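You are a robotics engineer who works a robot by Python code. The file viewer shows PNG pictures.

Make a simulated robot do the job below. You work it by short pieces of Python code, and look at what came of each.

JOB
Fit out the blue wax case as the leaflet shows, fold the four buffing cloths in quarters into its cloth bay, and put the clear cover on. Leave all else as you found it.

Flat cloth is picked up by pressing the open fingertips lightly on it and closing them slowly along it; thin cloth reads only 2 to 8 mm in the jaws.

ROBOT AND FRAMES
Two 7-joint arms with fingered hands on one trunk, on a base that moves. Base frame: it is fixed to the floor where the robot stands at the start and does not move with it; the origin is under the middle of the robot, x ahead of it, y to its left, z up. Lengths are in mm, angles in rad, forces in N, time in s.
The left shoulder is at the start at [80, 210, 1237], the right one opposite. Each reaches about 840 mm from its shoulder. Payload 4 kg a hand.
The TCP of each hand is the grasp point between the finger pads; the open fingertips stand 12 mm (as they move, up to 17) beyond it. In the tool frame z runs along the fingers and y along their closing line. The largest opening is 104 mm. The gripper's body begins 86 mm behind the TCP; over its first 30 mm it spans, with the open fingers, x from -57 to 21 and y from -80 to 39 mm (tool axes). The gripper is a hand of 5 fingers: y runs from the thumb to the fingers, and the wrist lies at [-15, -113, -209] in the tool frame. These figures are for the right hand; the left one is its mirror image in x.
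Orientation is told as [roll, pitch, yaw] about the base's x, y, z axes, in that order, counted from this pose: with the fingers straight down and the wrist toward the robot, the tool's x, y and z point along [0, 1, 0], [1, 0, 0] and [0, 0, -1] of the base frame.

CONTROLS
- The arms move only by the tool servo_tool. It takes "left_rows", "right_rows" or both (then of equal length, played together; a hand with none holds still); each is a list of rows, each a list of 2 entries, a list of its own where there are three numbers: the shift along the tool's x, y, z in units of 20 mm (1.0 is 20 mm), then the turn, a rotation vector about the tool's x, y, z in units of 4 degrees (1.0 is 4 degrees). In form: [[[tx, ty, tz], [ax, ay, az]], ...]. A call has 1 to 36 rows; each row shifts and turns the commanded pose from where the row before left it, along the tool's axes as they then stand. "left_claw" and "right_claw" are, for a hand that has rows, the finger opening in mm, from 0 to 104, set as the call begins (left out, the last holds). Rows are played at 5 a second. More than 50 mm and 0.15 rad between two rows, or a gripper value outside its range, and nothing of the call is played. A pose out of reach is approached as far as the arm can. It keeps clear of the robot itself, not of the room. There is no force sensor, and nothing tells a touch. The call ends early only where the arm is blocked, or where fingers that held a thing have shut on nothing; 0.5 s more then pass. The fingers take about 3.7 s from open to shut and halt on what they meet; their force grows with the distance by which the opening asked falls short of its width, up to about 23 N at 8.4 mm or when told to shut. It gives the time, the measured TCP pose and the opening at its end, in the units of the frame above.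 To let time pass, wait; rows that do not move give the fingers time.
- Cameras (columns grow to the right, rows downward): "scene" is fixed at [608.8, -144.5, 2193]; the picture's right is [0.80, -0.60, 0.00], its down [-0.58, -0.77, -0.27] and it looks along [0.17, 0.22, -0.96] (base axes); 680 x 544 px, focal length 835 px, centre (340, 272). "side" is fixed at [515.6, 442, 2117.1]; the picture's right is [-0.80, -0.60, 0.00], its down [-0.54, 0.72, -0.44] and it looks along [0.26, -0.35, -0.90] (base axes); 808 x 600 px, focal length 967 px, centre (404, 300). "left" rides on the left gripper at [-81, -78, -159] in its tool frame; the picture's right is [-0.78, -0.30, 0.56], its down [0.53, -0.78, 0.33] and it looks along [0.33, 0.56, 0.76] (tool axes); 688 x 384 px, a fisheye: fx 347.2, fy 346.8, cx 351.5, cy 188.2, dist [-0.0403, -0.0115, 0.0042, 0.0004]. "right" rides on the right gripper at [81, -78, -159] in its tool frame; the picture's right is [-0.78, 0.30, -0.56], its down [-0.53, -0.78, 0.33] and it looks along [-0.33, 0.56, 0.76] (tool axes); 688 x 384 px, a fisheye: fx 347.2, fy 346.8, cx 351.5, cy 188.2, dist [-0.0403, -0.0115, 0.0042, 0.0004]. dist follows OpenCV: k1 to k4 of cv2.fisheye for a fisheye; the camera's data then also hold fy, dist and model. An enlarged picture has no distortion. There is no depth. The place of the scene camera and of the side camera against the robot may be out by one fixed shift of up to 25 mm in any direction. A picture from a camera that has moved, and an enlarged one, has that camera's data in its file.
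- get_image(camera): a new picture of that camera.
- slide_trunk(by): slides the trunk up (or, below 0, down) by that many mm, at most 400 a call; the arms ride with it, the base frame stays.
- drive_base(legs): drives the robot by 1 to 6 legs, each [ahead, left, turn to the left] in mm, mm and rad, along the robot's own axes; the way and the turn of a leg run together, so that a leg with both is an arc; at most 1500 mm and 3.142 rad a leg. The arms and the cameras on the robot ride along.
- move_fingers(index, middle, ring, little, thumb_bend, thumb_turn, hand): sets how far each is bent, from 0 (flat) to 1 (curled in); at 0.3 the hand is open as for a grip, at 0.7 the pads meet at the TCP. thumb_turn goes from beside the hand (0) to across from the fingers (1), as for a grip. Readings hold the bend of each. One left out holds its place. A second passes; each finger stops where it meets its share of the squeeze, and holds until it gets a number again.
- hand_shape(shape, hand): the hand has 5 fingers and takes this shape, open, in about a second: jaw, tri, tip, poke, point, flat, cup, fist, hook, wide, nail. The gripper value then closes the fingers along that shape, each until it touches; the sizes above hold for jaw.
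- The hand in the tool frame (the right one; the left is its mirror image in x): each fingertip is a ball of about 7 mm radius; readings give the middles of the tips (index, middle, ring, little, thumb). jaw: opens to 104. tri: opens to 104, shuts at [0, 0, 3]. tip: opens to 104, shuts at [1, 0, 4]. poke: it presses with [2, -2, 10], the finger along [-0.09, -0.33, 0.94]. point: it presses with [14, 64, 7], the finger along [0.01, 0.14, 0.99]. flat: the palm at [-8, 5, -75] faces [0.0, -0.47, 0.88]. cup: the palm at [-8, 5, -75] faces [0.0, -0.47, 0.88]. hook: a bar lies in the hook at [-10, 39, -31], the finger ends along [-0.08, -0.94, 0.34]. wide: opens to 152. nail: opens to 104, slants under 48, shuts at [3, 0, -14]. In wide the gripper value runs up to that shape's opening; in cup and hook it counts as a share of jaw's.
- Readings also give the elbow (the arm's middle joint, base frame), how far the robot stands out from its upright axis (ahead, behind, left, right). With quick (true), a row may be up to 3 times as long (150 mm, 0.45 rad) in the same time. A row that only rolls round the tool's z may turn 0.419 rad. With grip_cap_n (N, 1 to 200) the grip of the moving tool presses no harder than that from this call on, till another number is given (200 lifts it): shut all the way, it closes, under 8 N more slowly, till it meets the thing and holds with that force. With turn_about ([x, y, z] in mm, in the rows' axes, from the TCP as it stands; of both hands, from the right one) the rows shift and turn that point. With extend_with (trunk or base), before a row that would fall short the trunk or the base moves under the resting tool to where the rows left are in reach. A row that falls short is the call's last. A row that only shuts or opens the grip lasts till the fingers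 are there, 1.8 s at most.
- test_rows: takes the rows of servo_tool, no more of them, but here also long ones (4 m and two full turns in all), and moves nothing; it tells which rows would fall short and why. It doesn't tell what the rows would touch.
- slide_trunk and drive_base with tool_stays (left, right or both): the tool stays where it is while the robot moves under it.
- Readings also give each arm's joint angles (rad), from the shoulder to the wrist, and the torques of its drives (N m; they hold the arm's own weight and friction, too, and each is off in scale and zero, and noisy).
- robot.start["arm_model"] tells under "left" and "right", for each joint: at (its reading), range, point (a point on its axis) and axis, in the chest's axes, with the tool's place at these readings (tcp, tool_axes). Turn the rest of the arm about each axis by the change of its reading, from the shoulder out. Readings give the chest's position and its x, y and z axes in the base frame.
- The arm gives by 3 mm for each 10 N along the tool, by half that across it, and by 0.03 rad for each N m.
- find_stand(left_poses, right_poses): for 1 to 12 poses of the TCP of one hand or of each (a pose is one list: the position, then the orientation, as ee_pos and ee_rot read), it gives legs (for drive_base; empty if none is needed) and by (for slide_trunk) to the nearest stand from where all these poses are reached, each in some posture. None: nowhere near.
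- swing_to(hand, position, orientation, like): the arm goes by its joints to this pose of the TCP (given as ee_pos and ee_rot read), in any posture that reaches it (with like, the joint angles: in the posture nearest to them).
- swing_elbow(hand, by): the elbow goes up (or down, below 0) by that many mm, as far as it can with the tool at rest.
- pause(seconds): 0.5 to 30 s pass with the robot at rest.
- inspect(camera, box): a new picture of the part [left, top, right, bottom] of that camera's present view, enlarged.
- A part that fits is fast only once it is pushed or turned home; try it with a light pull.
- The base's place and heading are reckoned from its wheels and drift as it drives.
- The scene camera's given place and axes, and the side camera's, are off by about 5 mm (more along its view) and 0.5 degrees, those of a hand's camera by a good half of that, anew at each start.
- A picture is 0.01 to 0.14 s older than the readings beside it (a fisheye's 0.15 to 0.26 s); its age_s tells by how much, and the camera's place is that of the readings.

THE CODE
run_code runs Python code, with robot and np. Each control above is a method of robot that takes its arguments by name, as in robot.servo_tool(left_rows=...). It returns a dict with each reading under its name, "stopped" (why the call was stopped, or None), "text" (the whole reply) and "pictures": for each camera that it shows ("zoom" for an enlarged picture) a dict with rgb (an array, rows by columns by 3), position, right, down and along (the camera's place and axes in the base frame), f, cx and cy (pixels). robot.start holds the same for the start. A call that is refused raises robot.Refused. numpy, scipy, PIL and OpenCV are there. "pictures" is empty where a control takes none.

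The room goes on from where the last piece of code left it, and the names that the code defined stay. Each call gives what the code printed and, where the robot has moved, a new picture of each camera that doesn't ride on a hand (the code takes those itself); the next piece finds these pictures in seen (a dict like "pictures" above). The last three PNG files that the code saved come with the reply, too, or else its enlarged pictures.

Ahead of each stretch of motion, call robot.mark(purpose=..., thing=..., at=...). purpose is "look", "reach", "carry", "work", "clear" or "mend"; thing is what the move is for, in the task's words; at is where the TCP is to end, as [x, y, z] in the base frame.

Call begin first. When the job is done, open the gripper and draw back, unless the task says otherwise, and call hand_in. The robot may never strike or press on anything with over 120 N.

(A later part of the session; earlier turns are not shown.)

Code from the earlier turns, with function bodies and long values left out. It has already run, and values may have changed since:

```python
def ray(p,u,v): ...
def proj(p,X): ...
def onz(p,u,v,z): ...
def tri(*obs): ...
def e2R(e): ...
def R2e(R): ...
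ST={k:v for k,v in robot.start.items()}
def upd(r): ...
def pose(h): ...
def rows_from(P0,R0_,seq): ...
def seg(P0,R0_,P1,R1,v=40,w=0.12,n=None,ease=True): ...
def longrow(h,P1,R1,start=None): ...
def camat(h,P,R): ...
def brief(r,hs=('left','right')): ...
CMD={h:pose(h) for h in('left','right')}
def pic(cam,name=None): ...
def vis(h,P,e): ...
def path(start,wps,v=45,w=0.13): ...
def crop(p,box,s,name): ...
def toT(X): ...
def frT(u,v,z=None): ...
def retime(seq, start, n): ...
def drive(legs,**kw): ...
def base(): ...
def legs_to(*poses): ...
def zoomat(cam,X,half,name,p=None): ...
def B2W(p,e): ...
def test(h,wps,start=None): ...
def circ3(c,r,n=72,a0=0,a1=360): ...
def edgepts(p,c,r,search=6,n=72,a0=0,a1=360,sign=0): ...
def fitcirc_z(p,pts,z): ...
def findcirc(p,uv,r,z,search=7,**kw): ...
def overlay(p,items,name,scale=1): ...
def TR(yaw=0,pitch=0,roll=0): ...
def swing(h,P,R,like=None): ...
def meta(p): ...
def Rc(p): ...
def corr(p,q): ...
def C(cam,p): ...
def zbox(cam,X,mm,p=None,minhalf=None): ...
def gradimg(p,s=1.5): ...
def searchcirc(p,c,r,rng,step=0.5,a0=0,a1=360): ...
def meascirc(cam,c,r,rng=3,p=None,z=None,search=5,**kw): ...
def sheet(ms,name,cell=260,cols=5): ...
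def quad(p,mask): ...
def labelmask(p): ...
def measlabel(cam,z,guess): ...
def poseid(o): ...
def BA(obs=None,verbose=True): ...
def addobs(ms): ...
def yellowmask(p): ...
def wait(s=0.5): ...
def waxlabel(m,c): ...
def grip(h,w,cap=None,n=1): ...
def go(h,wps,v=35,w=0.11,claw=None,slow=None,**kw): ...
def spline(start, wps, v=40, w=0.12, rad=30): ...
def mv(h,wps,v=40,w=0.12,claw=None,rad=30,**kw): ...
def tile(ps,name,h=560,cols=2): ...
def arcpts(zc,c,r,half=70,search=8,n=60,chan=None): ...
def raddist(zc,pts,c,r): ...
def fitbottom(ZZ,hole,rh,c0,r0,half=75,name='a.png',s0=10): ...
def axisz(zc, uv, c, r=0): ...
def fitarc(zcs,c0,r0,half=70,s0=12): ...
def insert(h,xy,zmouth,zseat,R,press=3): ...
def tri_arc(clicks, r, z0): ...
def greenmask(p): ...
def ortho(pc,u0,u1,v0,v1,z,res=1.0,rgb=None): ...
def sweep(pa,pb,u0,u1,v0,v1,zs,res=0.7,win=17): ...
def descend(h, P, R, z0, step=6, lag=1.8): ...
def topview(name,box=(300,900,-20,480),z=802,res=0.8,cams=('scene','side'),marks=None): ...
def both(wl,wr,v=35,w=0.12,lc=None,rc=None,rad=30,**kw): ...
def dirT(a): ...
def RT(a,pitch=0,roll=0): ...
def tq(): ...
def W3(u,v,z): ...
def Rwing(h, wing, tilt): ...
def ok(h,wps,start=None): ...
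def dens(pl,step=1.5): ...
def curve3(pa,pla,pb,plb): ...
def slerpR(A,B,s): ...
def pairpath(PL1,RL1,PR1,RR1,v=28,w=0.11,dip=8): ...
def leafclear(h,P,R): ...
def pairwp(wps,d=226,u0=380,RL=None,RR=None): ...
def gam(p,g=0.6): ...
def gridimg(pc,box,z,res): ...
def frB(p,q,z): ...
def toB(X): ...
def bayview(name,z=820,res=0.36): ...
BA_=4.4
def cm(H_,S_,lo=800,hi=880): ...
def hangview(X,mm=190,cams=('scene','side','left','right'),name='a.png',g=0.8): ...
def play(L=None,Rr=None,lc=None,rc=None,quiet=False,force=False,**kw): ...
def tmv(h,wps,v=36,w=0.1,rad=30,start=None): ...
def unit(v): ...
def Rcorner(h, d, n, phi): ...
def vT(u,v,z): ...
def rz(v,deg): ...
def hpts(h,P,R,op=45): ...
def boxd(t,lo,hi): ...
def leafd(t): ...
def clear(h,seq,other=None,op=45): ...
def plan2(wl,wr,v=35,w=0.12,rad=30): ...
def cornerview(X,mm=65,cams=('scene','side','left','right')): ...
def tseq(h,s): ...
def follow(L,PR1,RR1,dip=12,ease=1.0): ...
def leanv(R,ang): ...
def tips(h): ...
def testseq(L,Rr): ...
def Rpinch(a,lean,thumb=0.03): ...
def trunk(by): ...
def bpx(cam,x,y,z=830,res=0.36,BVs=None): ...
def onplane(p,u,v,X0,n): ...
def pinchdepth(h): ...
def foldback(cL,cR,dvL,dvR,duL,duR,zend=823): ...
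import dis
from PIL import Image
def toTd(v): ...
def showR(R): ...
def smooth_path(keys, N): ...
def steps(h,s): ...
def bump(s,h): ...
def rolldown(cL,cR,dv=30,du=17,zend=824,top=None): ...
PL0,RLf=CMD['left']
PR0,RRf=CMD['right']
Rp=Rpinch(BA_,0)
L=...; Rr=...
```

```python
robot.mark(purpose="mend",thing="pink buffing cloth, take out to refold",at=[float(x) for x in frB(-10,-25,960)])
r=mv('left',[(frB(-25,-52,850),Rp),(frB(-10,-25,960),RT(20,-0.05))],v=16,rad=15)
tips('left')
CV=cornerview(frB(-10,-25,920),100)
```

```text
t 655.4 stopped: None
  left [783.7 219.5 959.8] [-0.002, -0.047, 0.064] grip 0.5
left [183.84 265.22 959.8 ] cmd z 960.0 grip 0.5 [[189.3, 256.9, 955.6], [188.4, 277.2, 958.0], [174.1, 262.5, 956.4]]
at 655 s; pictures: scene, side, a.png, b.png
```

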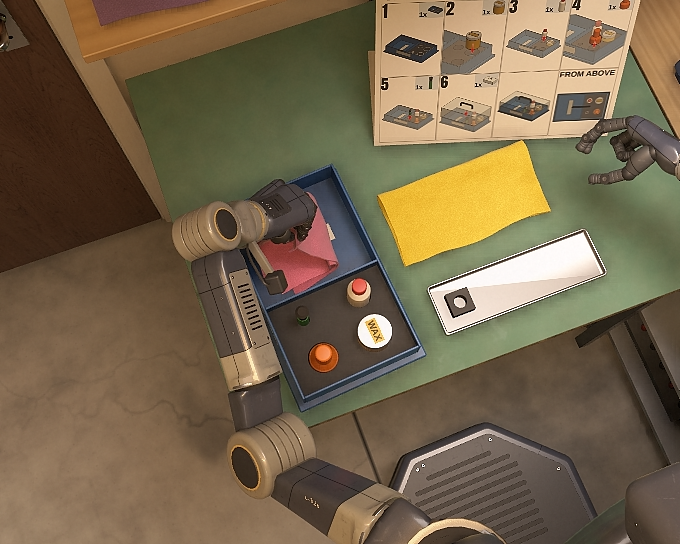

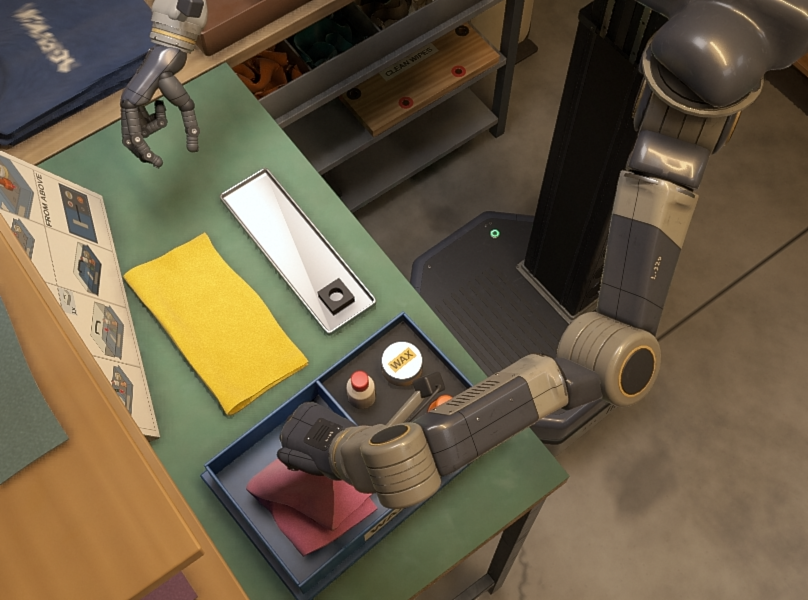

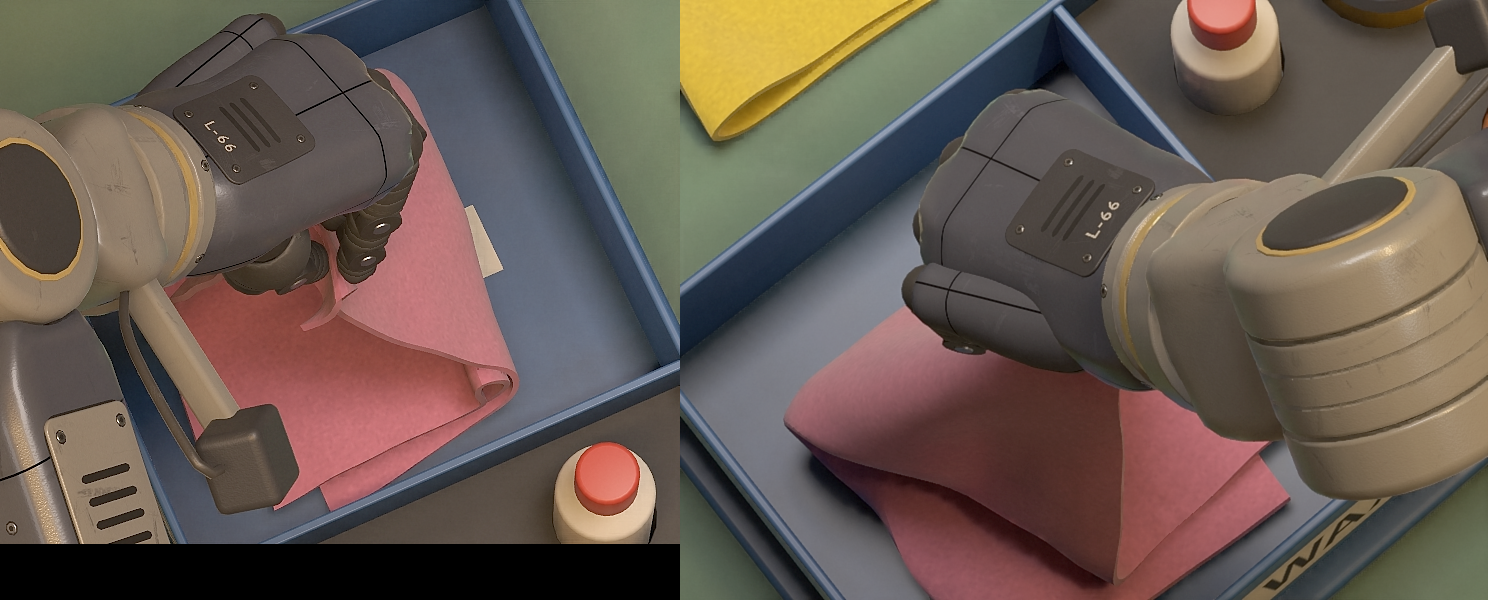

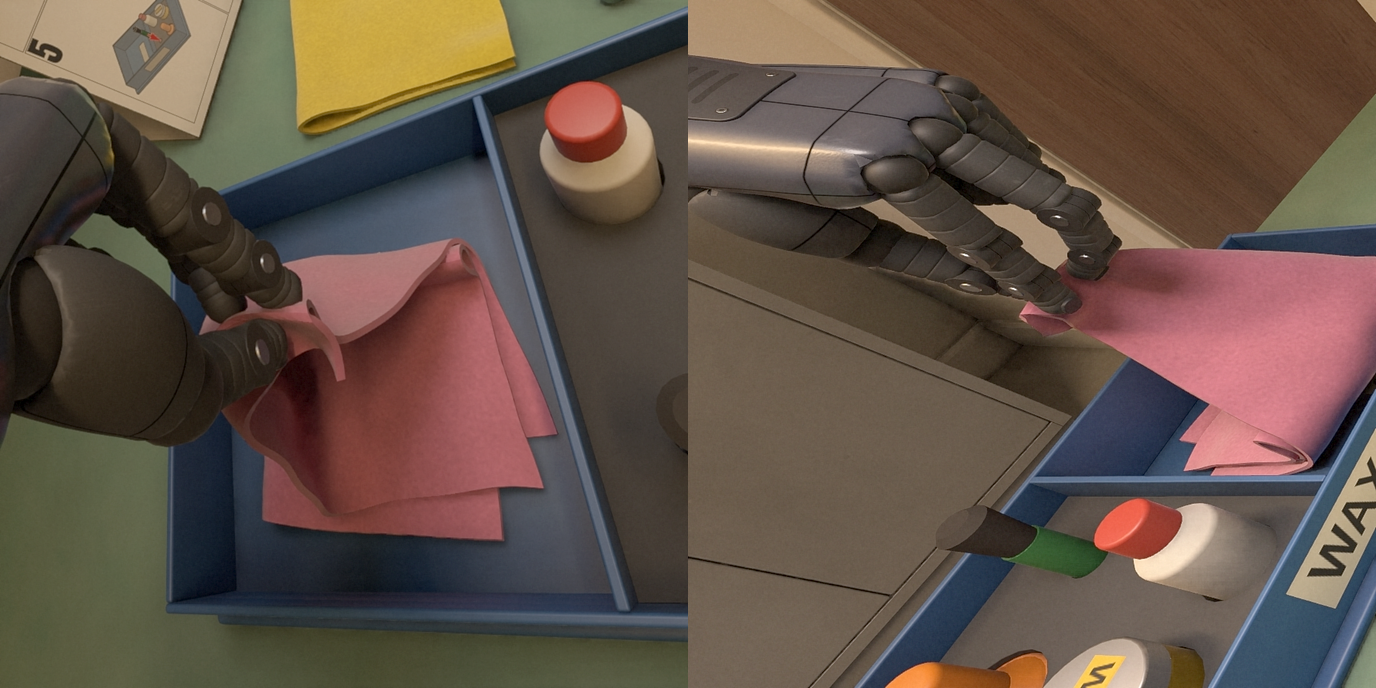

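```python
wps=[(frT(192,272,1100),RT(45,-0.1)),(frT(215,262,1218),RT(75,-0.15)),(frT(415,215,1212),RT(128,-0.1))]
print(tmv('left',wps,v=26))
s=spline(CMD['left'],wps,v=26,w=0.11,rad=30); print(len(s),clear('left',s,[CMD['right']]*len(s)))
if tseq('left',s)=='ok':
    robot.mark(purpose="mend",thing="pink buffing cloth, take out to refold",at=[float(x) for x in wps[-1][0]])
    r=play(L=s)
    wait(2.0)
    HV,ims=hangview(frT(430,215,1020),190)
    Image.fromarray(np.hstack([np.pad(ims[0],((0,56),(0,0),(0,0))),ims[1]])).save('a.png');Image.fromarray(np.hstack([ims[2],ims[3]])).save('b.png')
```

```text
ok
20 {'case': 98, 'parts': 88, 'shelf': 102}
t 659.8 stopped: None
  left [ 988.9  105.3 1211.9] [0.003, -0.099, 1.95] grip 0.7
at 662 s; pictures: scene, side, a.png, b.png
```

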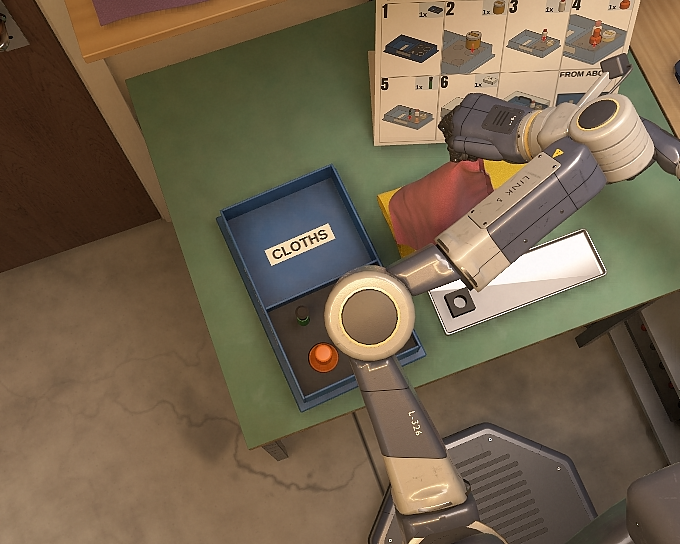

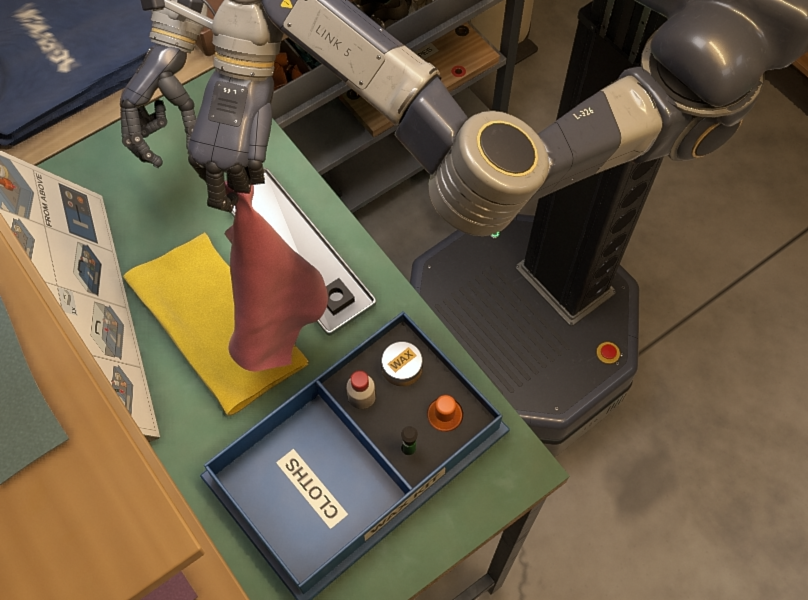

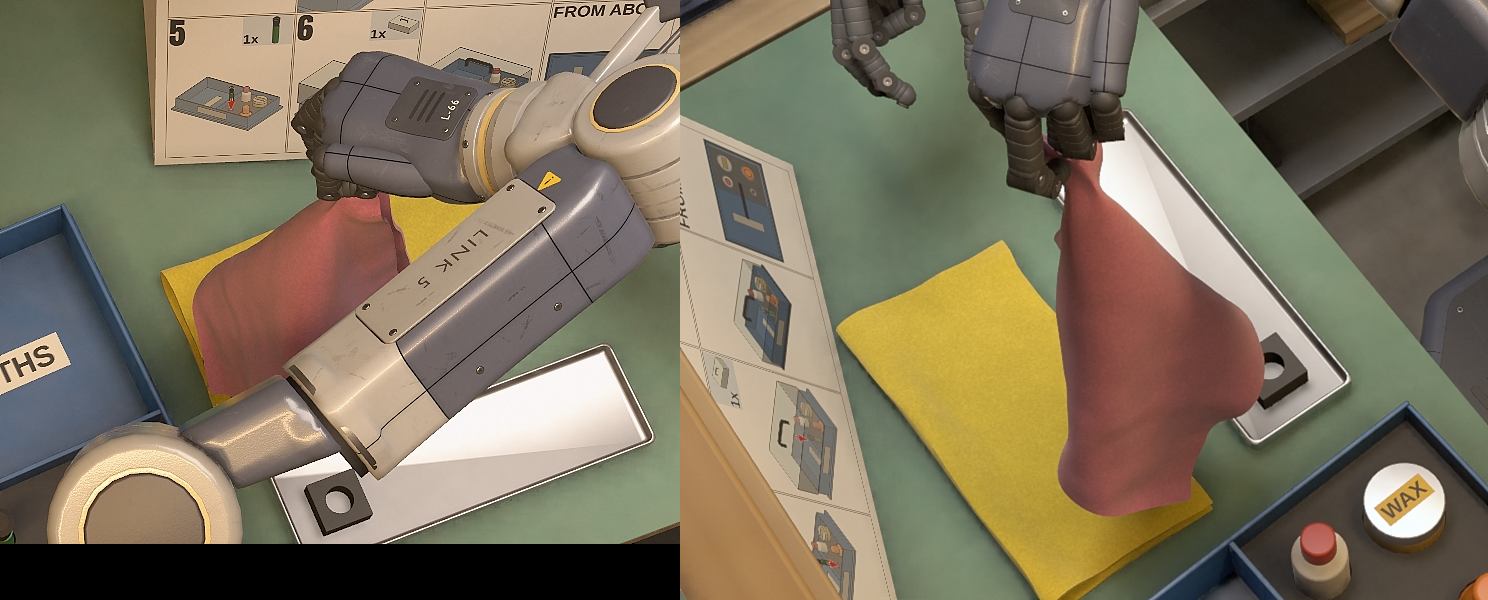

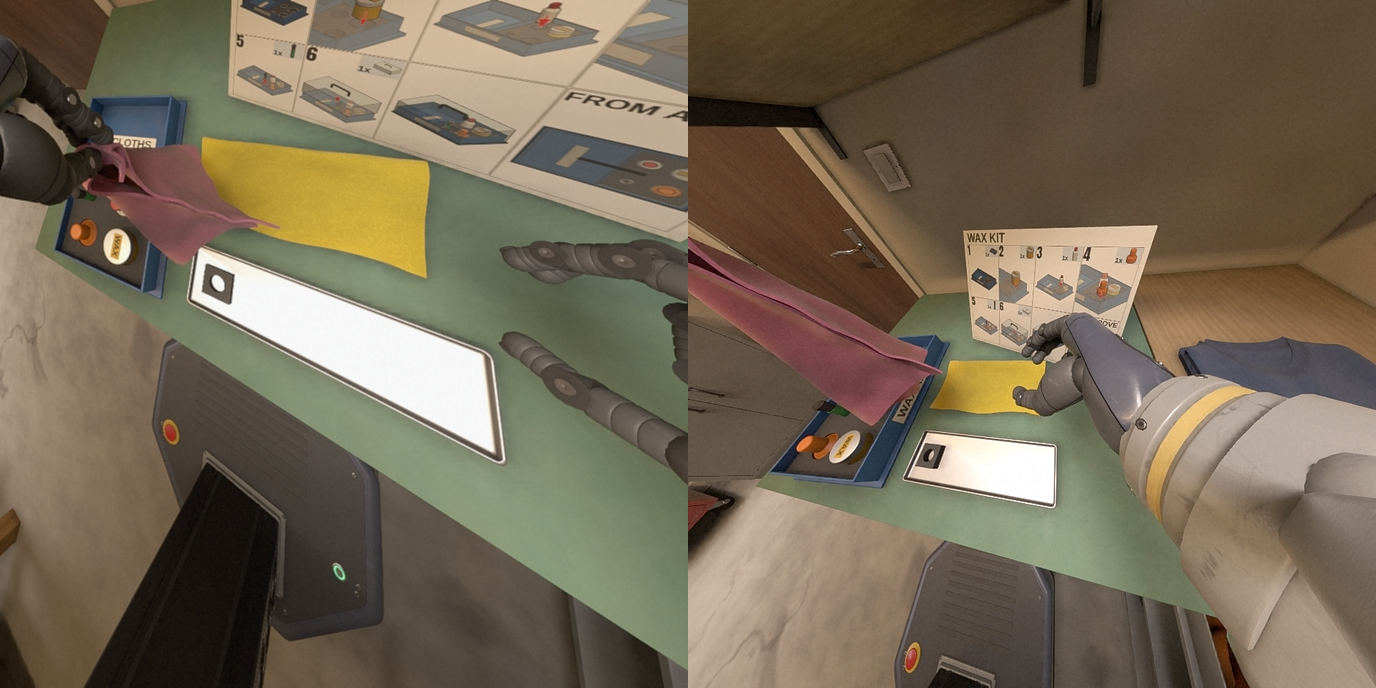

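```python
X,e=tri((HV['left'],279,227),(HV['right'],942-688,372)); print(toT(X),e)
CV=cornerview(X+W3(-12,0,8),55)
```

```text
[500.75 205.12 987.66] [2.34 2.34]
at 666 s; pictures: a.png, b.png
```

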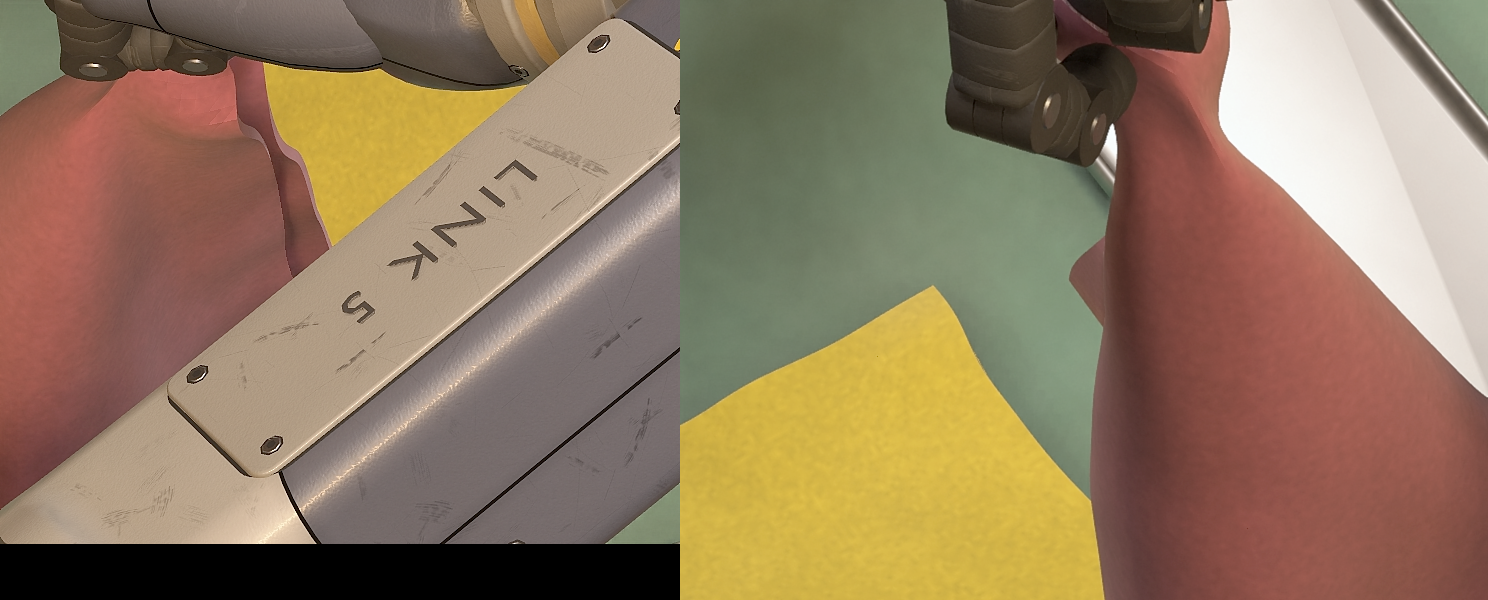

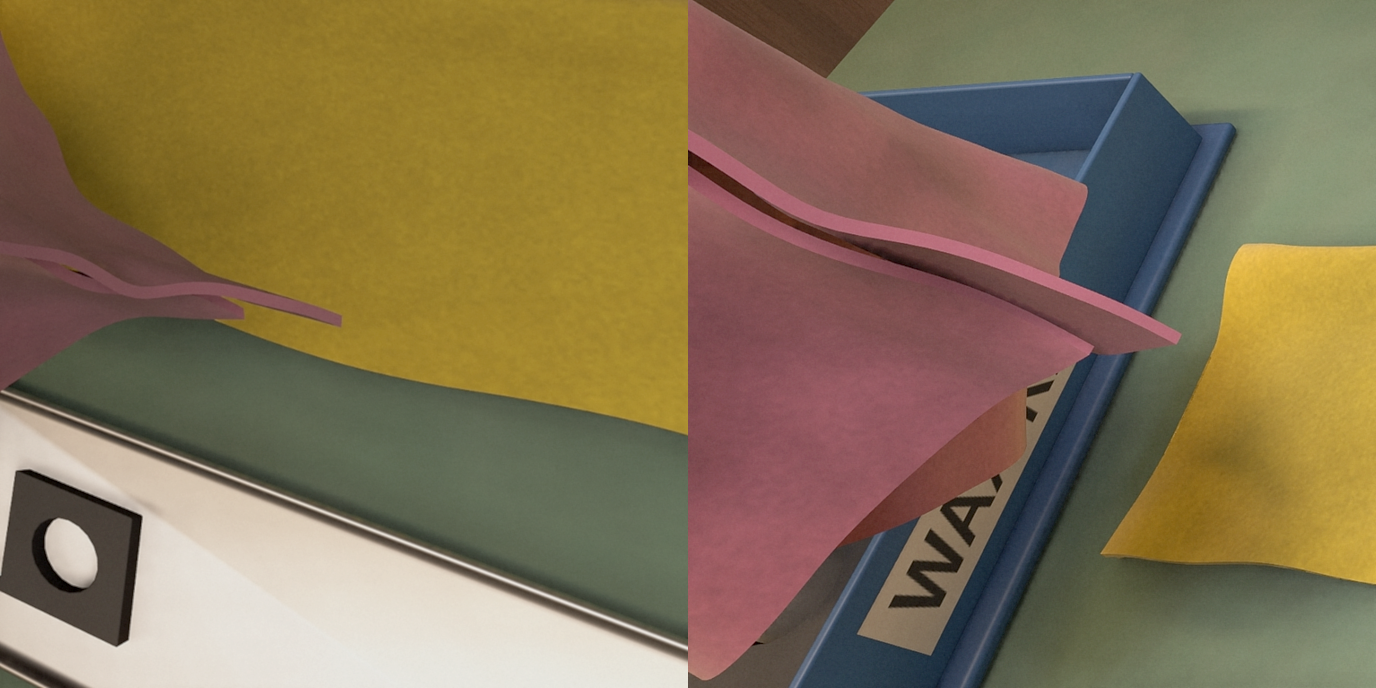

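```python
X,e=tri((CV['left'],342,321),(CV['right'],1178-688,339)); print('far',toT(X),e)
X2,e=tri((CV['left'],244,314),(CV['right'],1092-688,349)); print('near',toT(X2),e)
eU=curve3(CV['right'],[(x-688,y) for x,y in [(1178,339),(1130,316),(1080,293),(1000,266),(930,241),(850,226),(790,203),(700,148)]],CV['left'],[(342,321),(300,308),(250,297),(210,289),(180,291),(140,293),(115,282),(85,265),(50,256),(0,248)])
for p_,er in eU: print('upper',np.round(p_,1),np.round(er,1))
print(toT(tri((CV['side'],1070-680,275),(CV['left'],342,321))[0]))
print(toT(CV['left']['position']),toT(CV['right']['position']))
```

```text
far [501.76 202.16 986.58] [0.53 0.53]
near [482.47 197.38 988.47] [0.94 0.94]
upper [501.8 202.2 986.6] 1.1
upper [499.4 201.5 999.5] 0.0
upper [ 494.9  201.2 1010. ] 0.0
upper [ 486.3  199.9 1022.7] 0.1
upper [ 480.7  198.6 1034.1] 0.1
upper [ 474.4  195.3 1044.3] 0.0
upper [ 472.5  193.8 1054.1] 0.0
upper [ 469.9  194.5 1069.7] 0.0
[501.82 202.35 987.75]
[ 534.33  193.36 1358.7 ] [ 683.71  112.93 1180.42]
at 666 s; pictures: none, as the robot has not moved
```

```python
Xw=frT(501.8,202.2,987.0)
up=unit(W3(-0.40,-0.06,0.91)); lo=unit(W3(-0.91,-0.12,-0.40))
d=unit(up+lo); n=-unit(np.cross(up,lo)); print(toTd(d).round(2),toTd(n).round(2))
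R=Rcorner('right',d,n,46); G=Xw+10.5*lo+17*up-3.5*R[:,2]
pre=G-45*R[:,2]
s=spline(CMD['right'],[(pre,R)],v=26,w=0.11,rad=15)
print(showR(R),toT(pre).round(0),tseq('right',s),clear('right',s,[CMD['left']]*len(s)))
robot.mark(purpose="reach",thing="pink buffing cloth, side corner",at=[float(x) for x in pre])
r=play(Rr=s,rc=30)
wait(0.5)
CV0=CV
CV=cornerview(Xw+10*d,45)
```

```text
[-0.92 -0.13  0.36] [-0.13  0.99  0.01]
[[-0.41, -0.06, 0.91], [-0.13, 0.99, 0.01], [-0.9, -0.12, -0.42]] [ 529.  206. 1019.] ok {}
t 668.8 stopped: None
  right [1095.5   64.8 1018.4] [1.14, -0.005, 1.414] grip 27.4
at 669 s; pictures: scene, side, a.png, b.png
```

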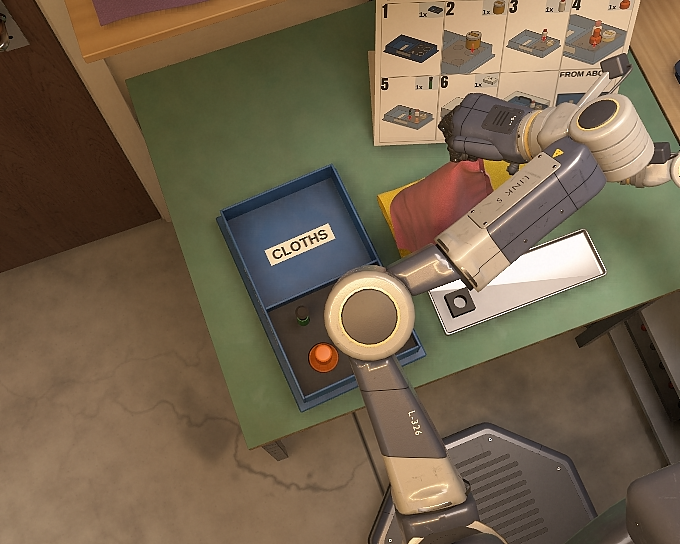

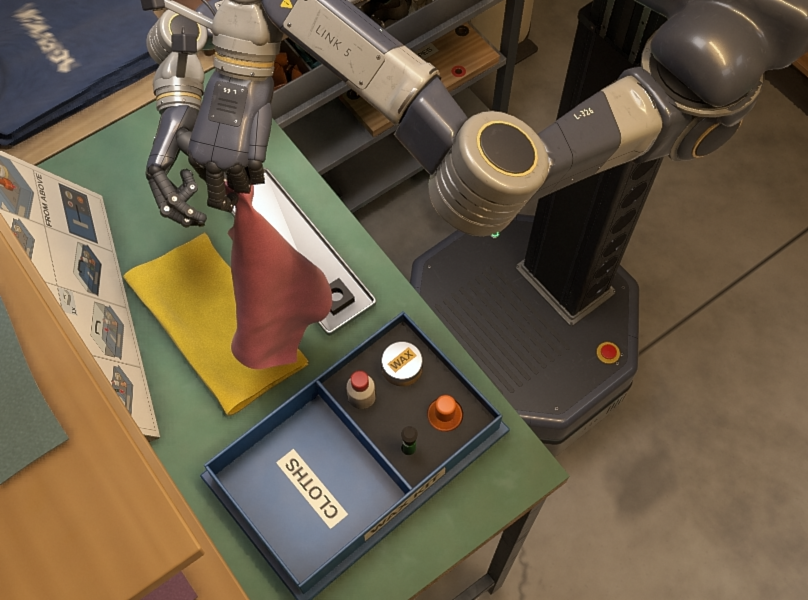

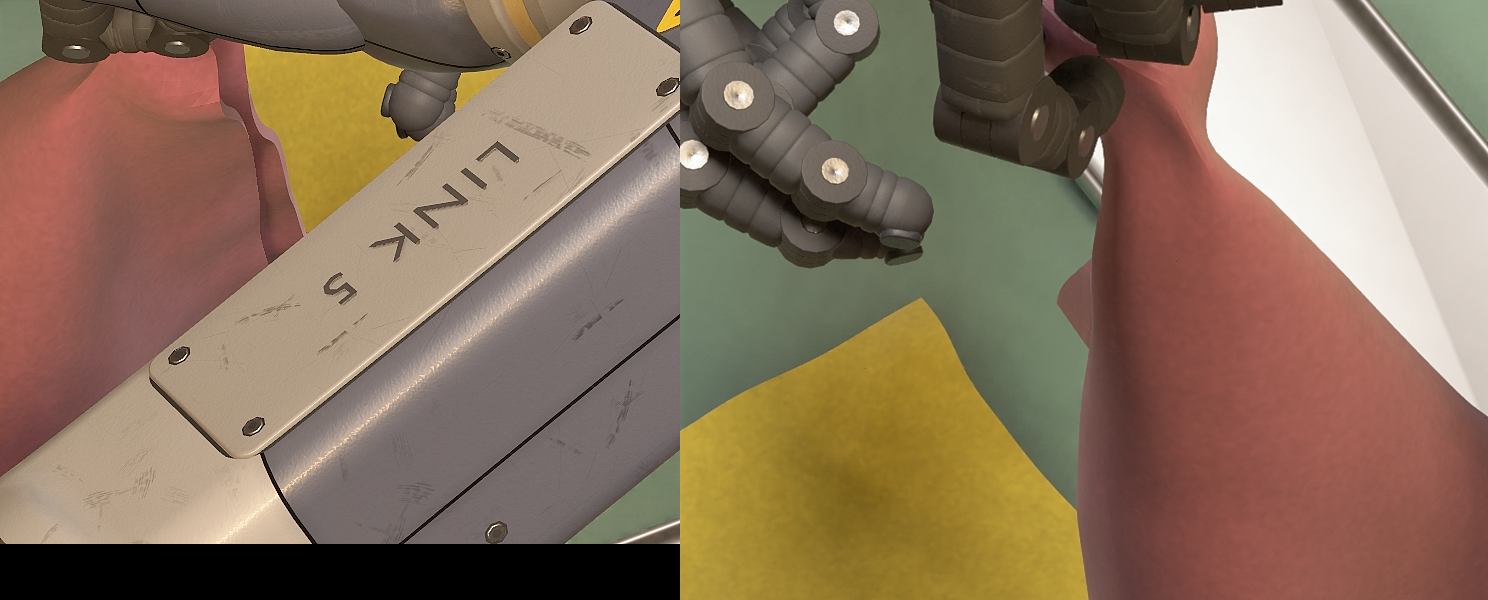

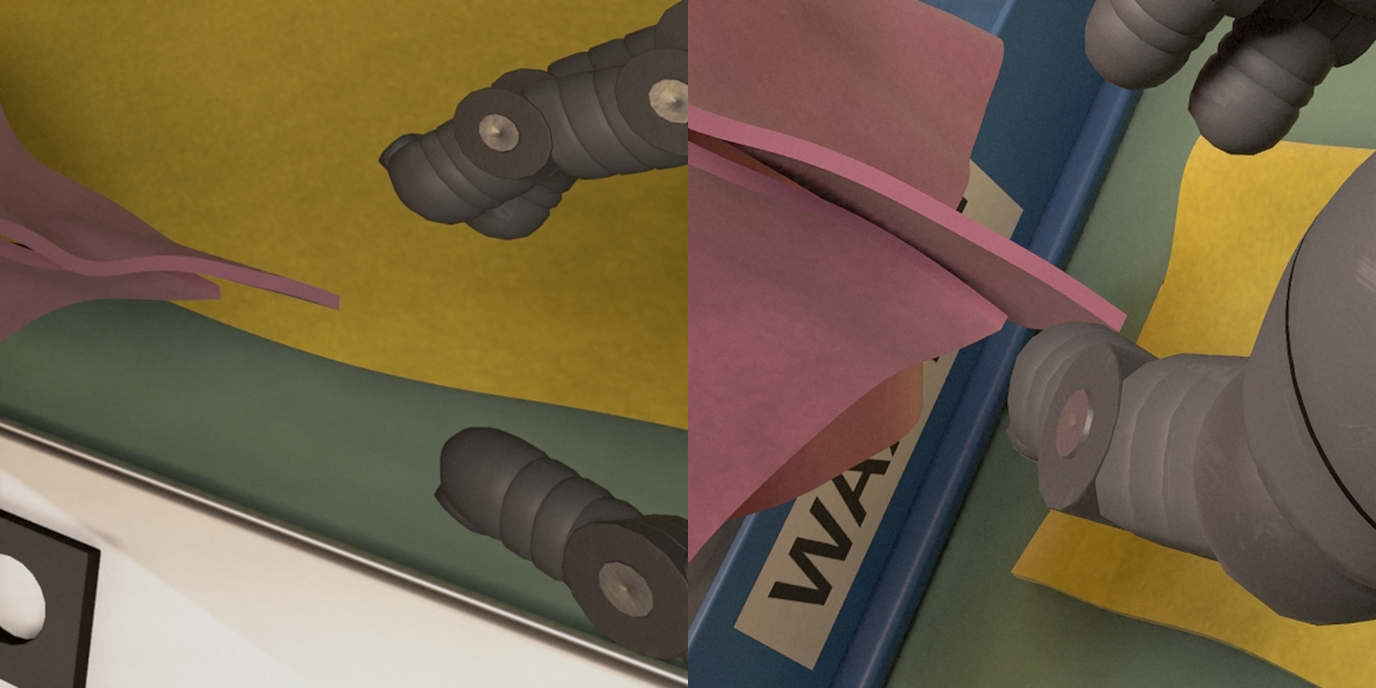

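```python
wait(1.5)
CV=cornerview(Xw+10*d,45)
```

```text
at 671 s; pictures: scene, side, a.png, b.png
```

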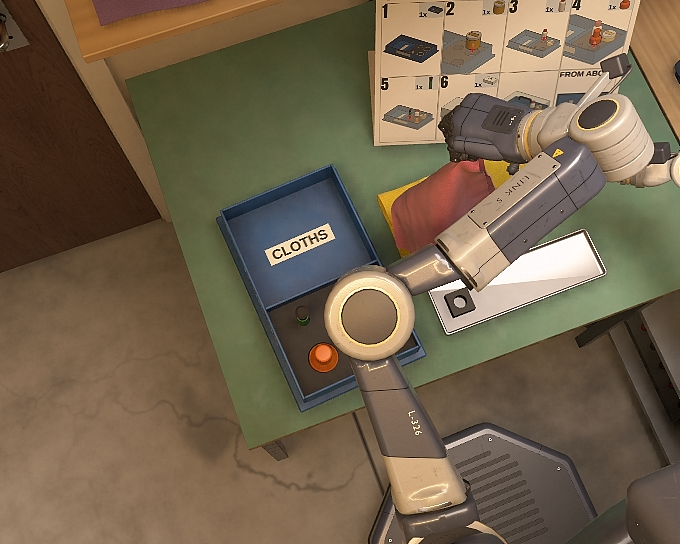

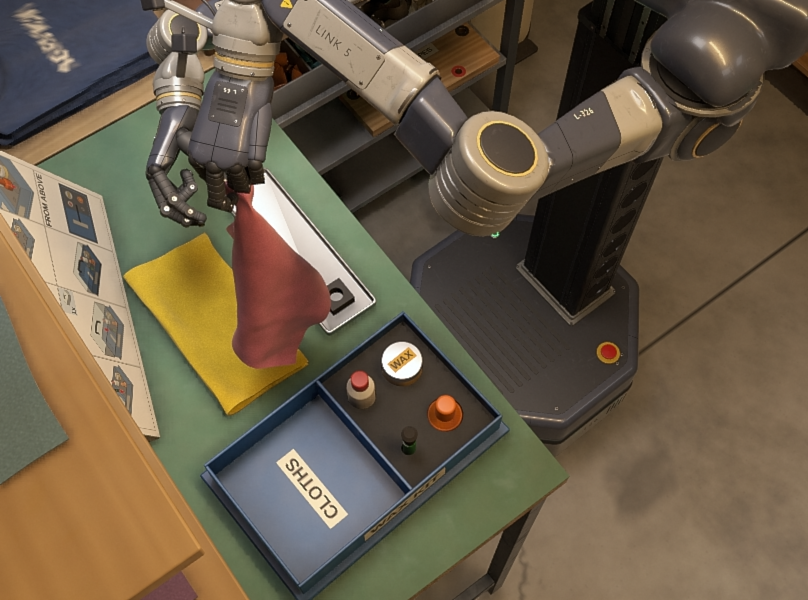

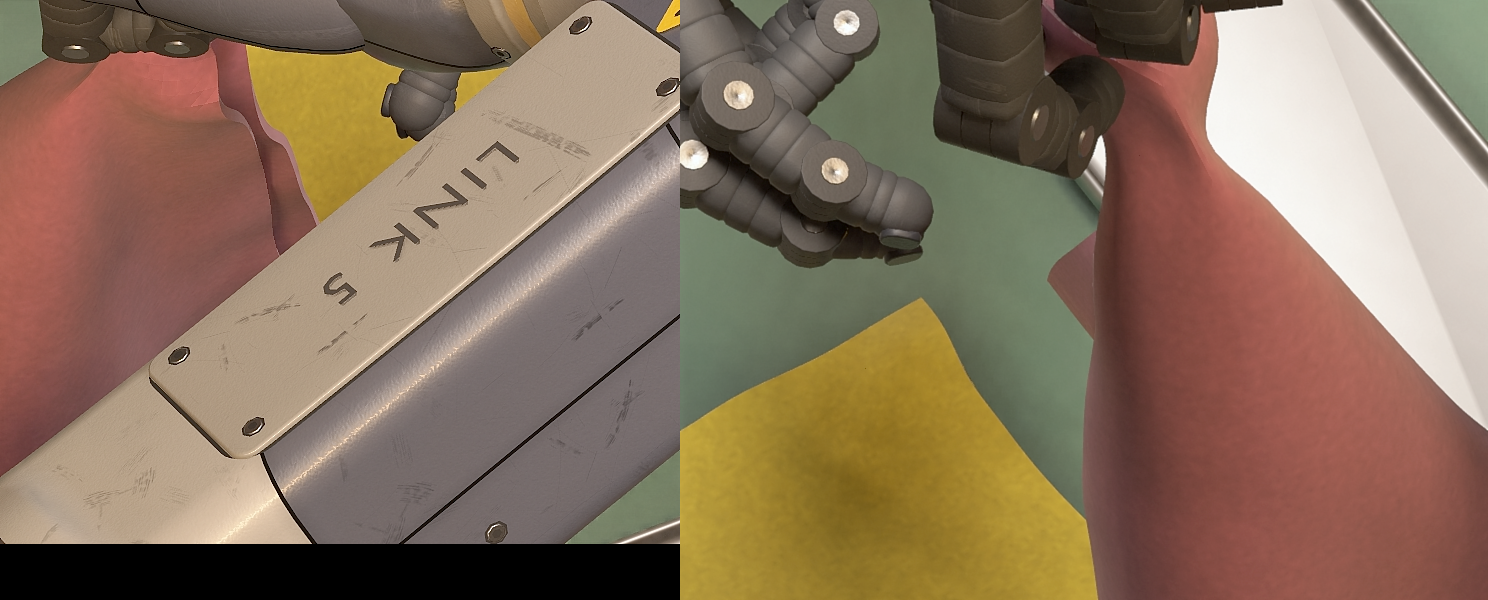

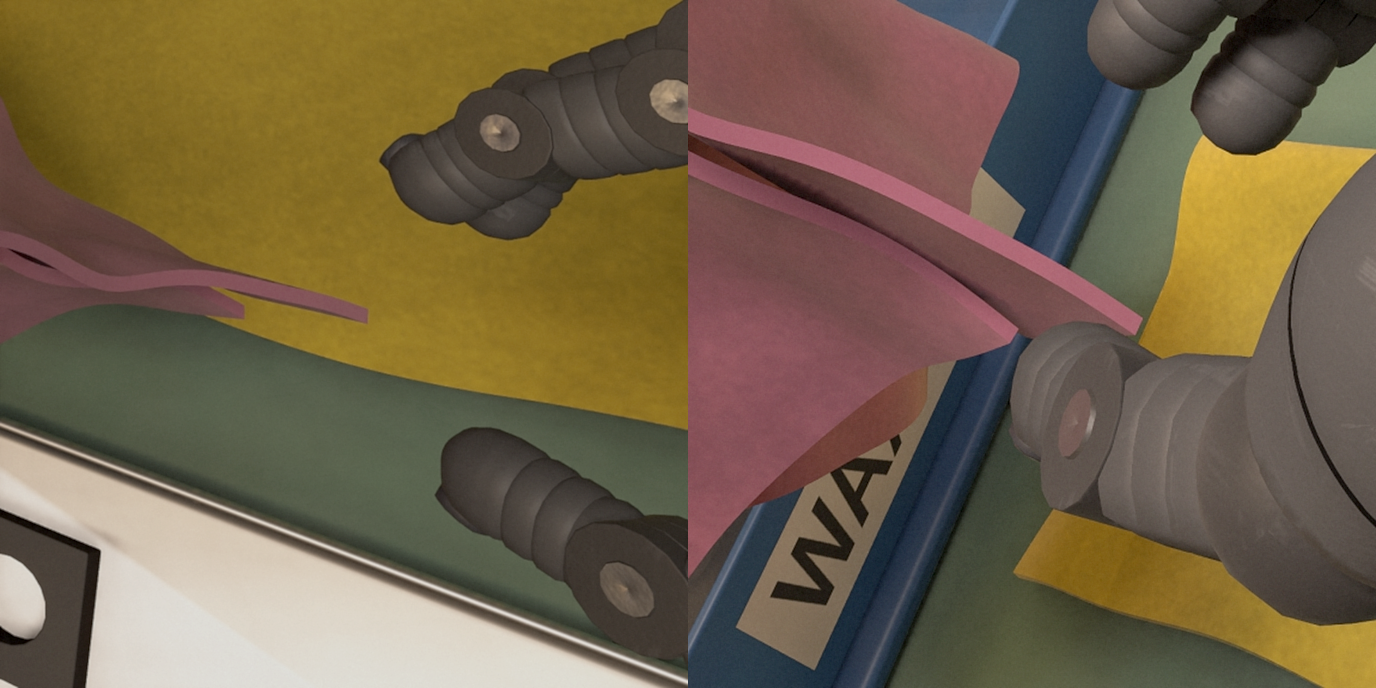

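```python
import cv2
def pinktip(p):
    a=p['rgb'].astype(int); m=(a[...,2]>0.62*a[...,1])&(a[...,0]>1.35*a[...,1])&(a[...,0]>60)
    m=cv2.morphologyEx(m.astype(np.uint8),cv2.MORPH_OPEN,np.ones((3,3),np.uint8))
    m[:, 430:]=0; m[400:]=0
    ys,xs=np.nonzero(m); i=xs>=xs.max()-1
    return xs.max(), ys[i].mean()
for k in range(6):
    wait(0.6)
    p=zbox('left',Xw+10*d,45); t=pinktip(p); print(round(ST['t'],2),t,toT(onz(p,t[0],t[1],987.5)).round(1))
CV=cornerview(Xw+10*d,45)
```

```text
671.5 (np.int64(360), np.float64(305.77272727272725)) [504.  201.3 987.5]
672.0 (np.int64(346), np.float64(301.9130434782609)) [501.8 201.3 987.5]
672.6 (np.int64(342), np.float64(303.25925925925924)) [501.2 200.8 987.5]
673.2 (np.int64(354), np.float64(309.2105263157895)) [503.1 200.4 987.5]
673.9 (np.int64(364), np.float64(309.74074074074076)) [504.7 200.8 987.5]
674.5 (np.int64(362), np.float64(302.6)) [504.3 202.  987.5]
at 674 s; pictures: scene, side, a.png, b.png
```

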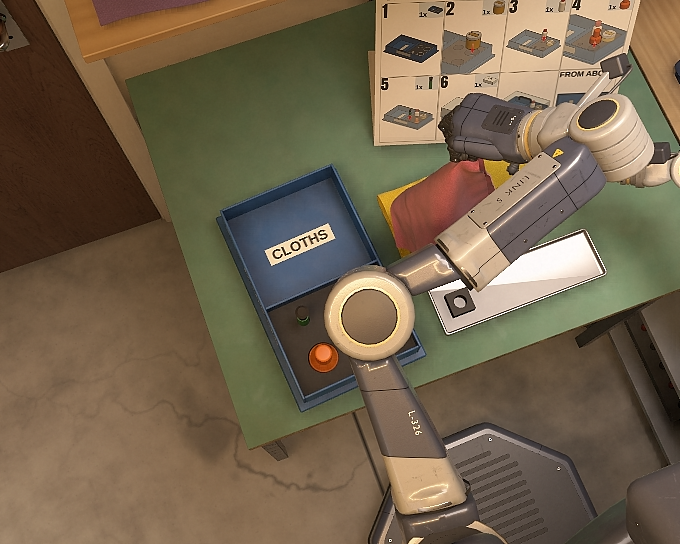

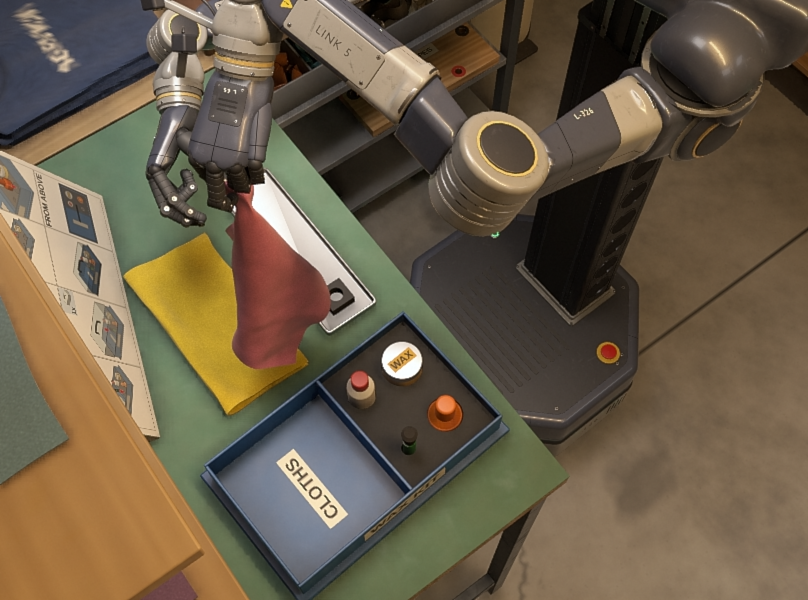

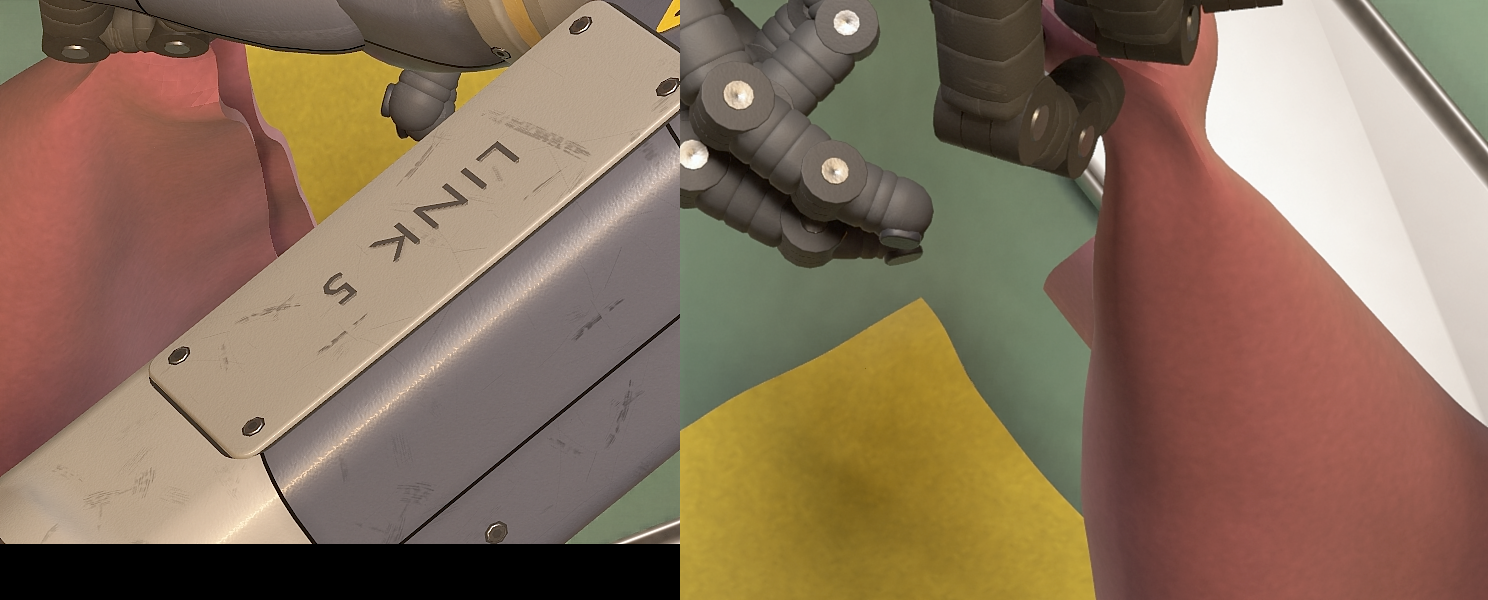

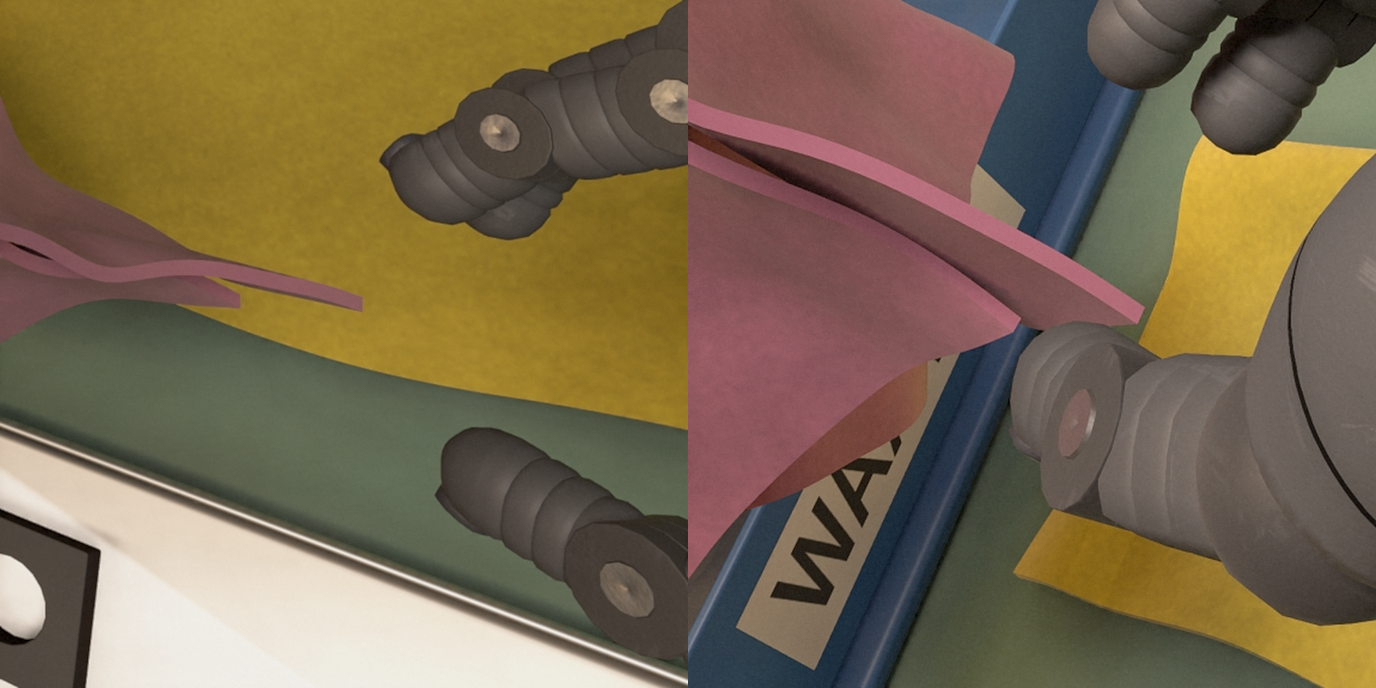

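```python
X,e=tri((CV['left'],362,304),(CV['right'],1141-688,315)); print('far',toT(X),e)
X2,e=tri((CV['left'],240,301),(CV['right'],1018-688,323)); print('near',toT(X2),e)
X3,e=tri((CV['side'],1044-680,287),(CV['right'],1141-688,315)); print('far2',toT(X3),e)
for nm,X0,pts in (('farU',X,[(1100,288),(1050,258),(990,228),(930,193)]),('farL',X,[(1137,323),(1110,327),(1045,328)]),('nearU',X2,[(985,298),(940,266),(895,235)]),('nearL',X2,[(1012,332),(970,344),(920,362)])):
    print(nm,[np.round([(onplane(CV['right'],x-688,y,X0,n)-X)@v_ for v_ in (lo,up)],1).tolist() for x,y in pts])
```

```text
far [504.32 204.58 987.02] [0.93 0.93]
near [484.86 198.58 988.59] [1.1 1.1]
far2 [504.47 205.46 986.77] [0.07 0.07]
farU [[-3.3, 8.7], [-3.6, 17.5], [-2.2, 26.7], [-2.2, 36.4]]
farL [[0.9, -0.7], [7.1, 0.0], [20.1, 3.7]]
nearU [[12.5, 17.6], [10.2, 26.6], [8.3, 35.1]]
nearL [[19.1, 8.9], [32.6, 9.0], [51.8, 8.1]]
at 674 s; pictures: none, as the robot has not moved
```

```python
Xw=frT(503.2,204.2,987.0)
G=Xw+7.0*lo+14.5*up-3.5*R[:,2]+1.5*n
robot.mark(purpose="reach",thing="pink buffing cloth, side corner",at=[float(x) for x in G])
r=mv('right',[(G,R)],v=15,claw=22)
r=grip('right',0,10,n=1)
CV=cornerview(G,40)
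```

```text
t 675.7 stopped: None
  right [1061.7   73.   998.5] [1.14, -0.005, 1.414] grip 22.9
t 677.8 None grip 0.0 [[9.0, 3.3, 3.4], [-8.0, 2.4, 5.1], [-25.0, -7.0, -60.8], [-35.6, -8.2, -66.1], [0.6, -7.2, 3.5]]
at 678 s; pictures: scene, side, a.png, b.png
```

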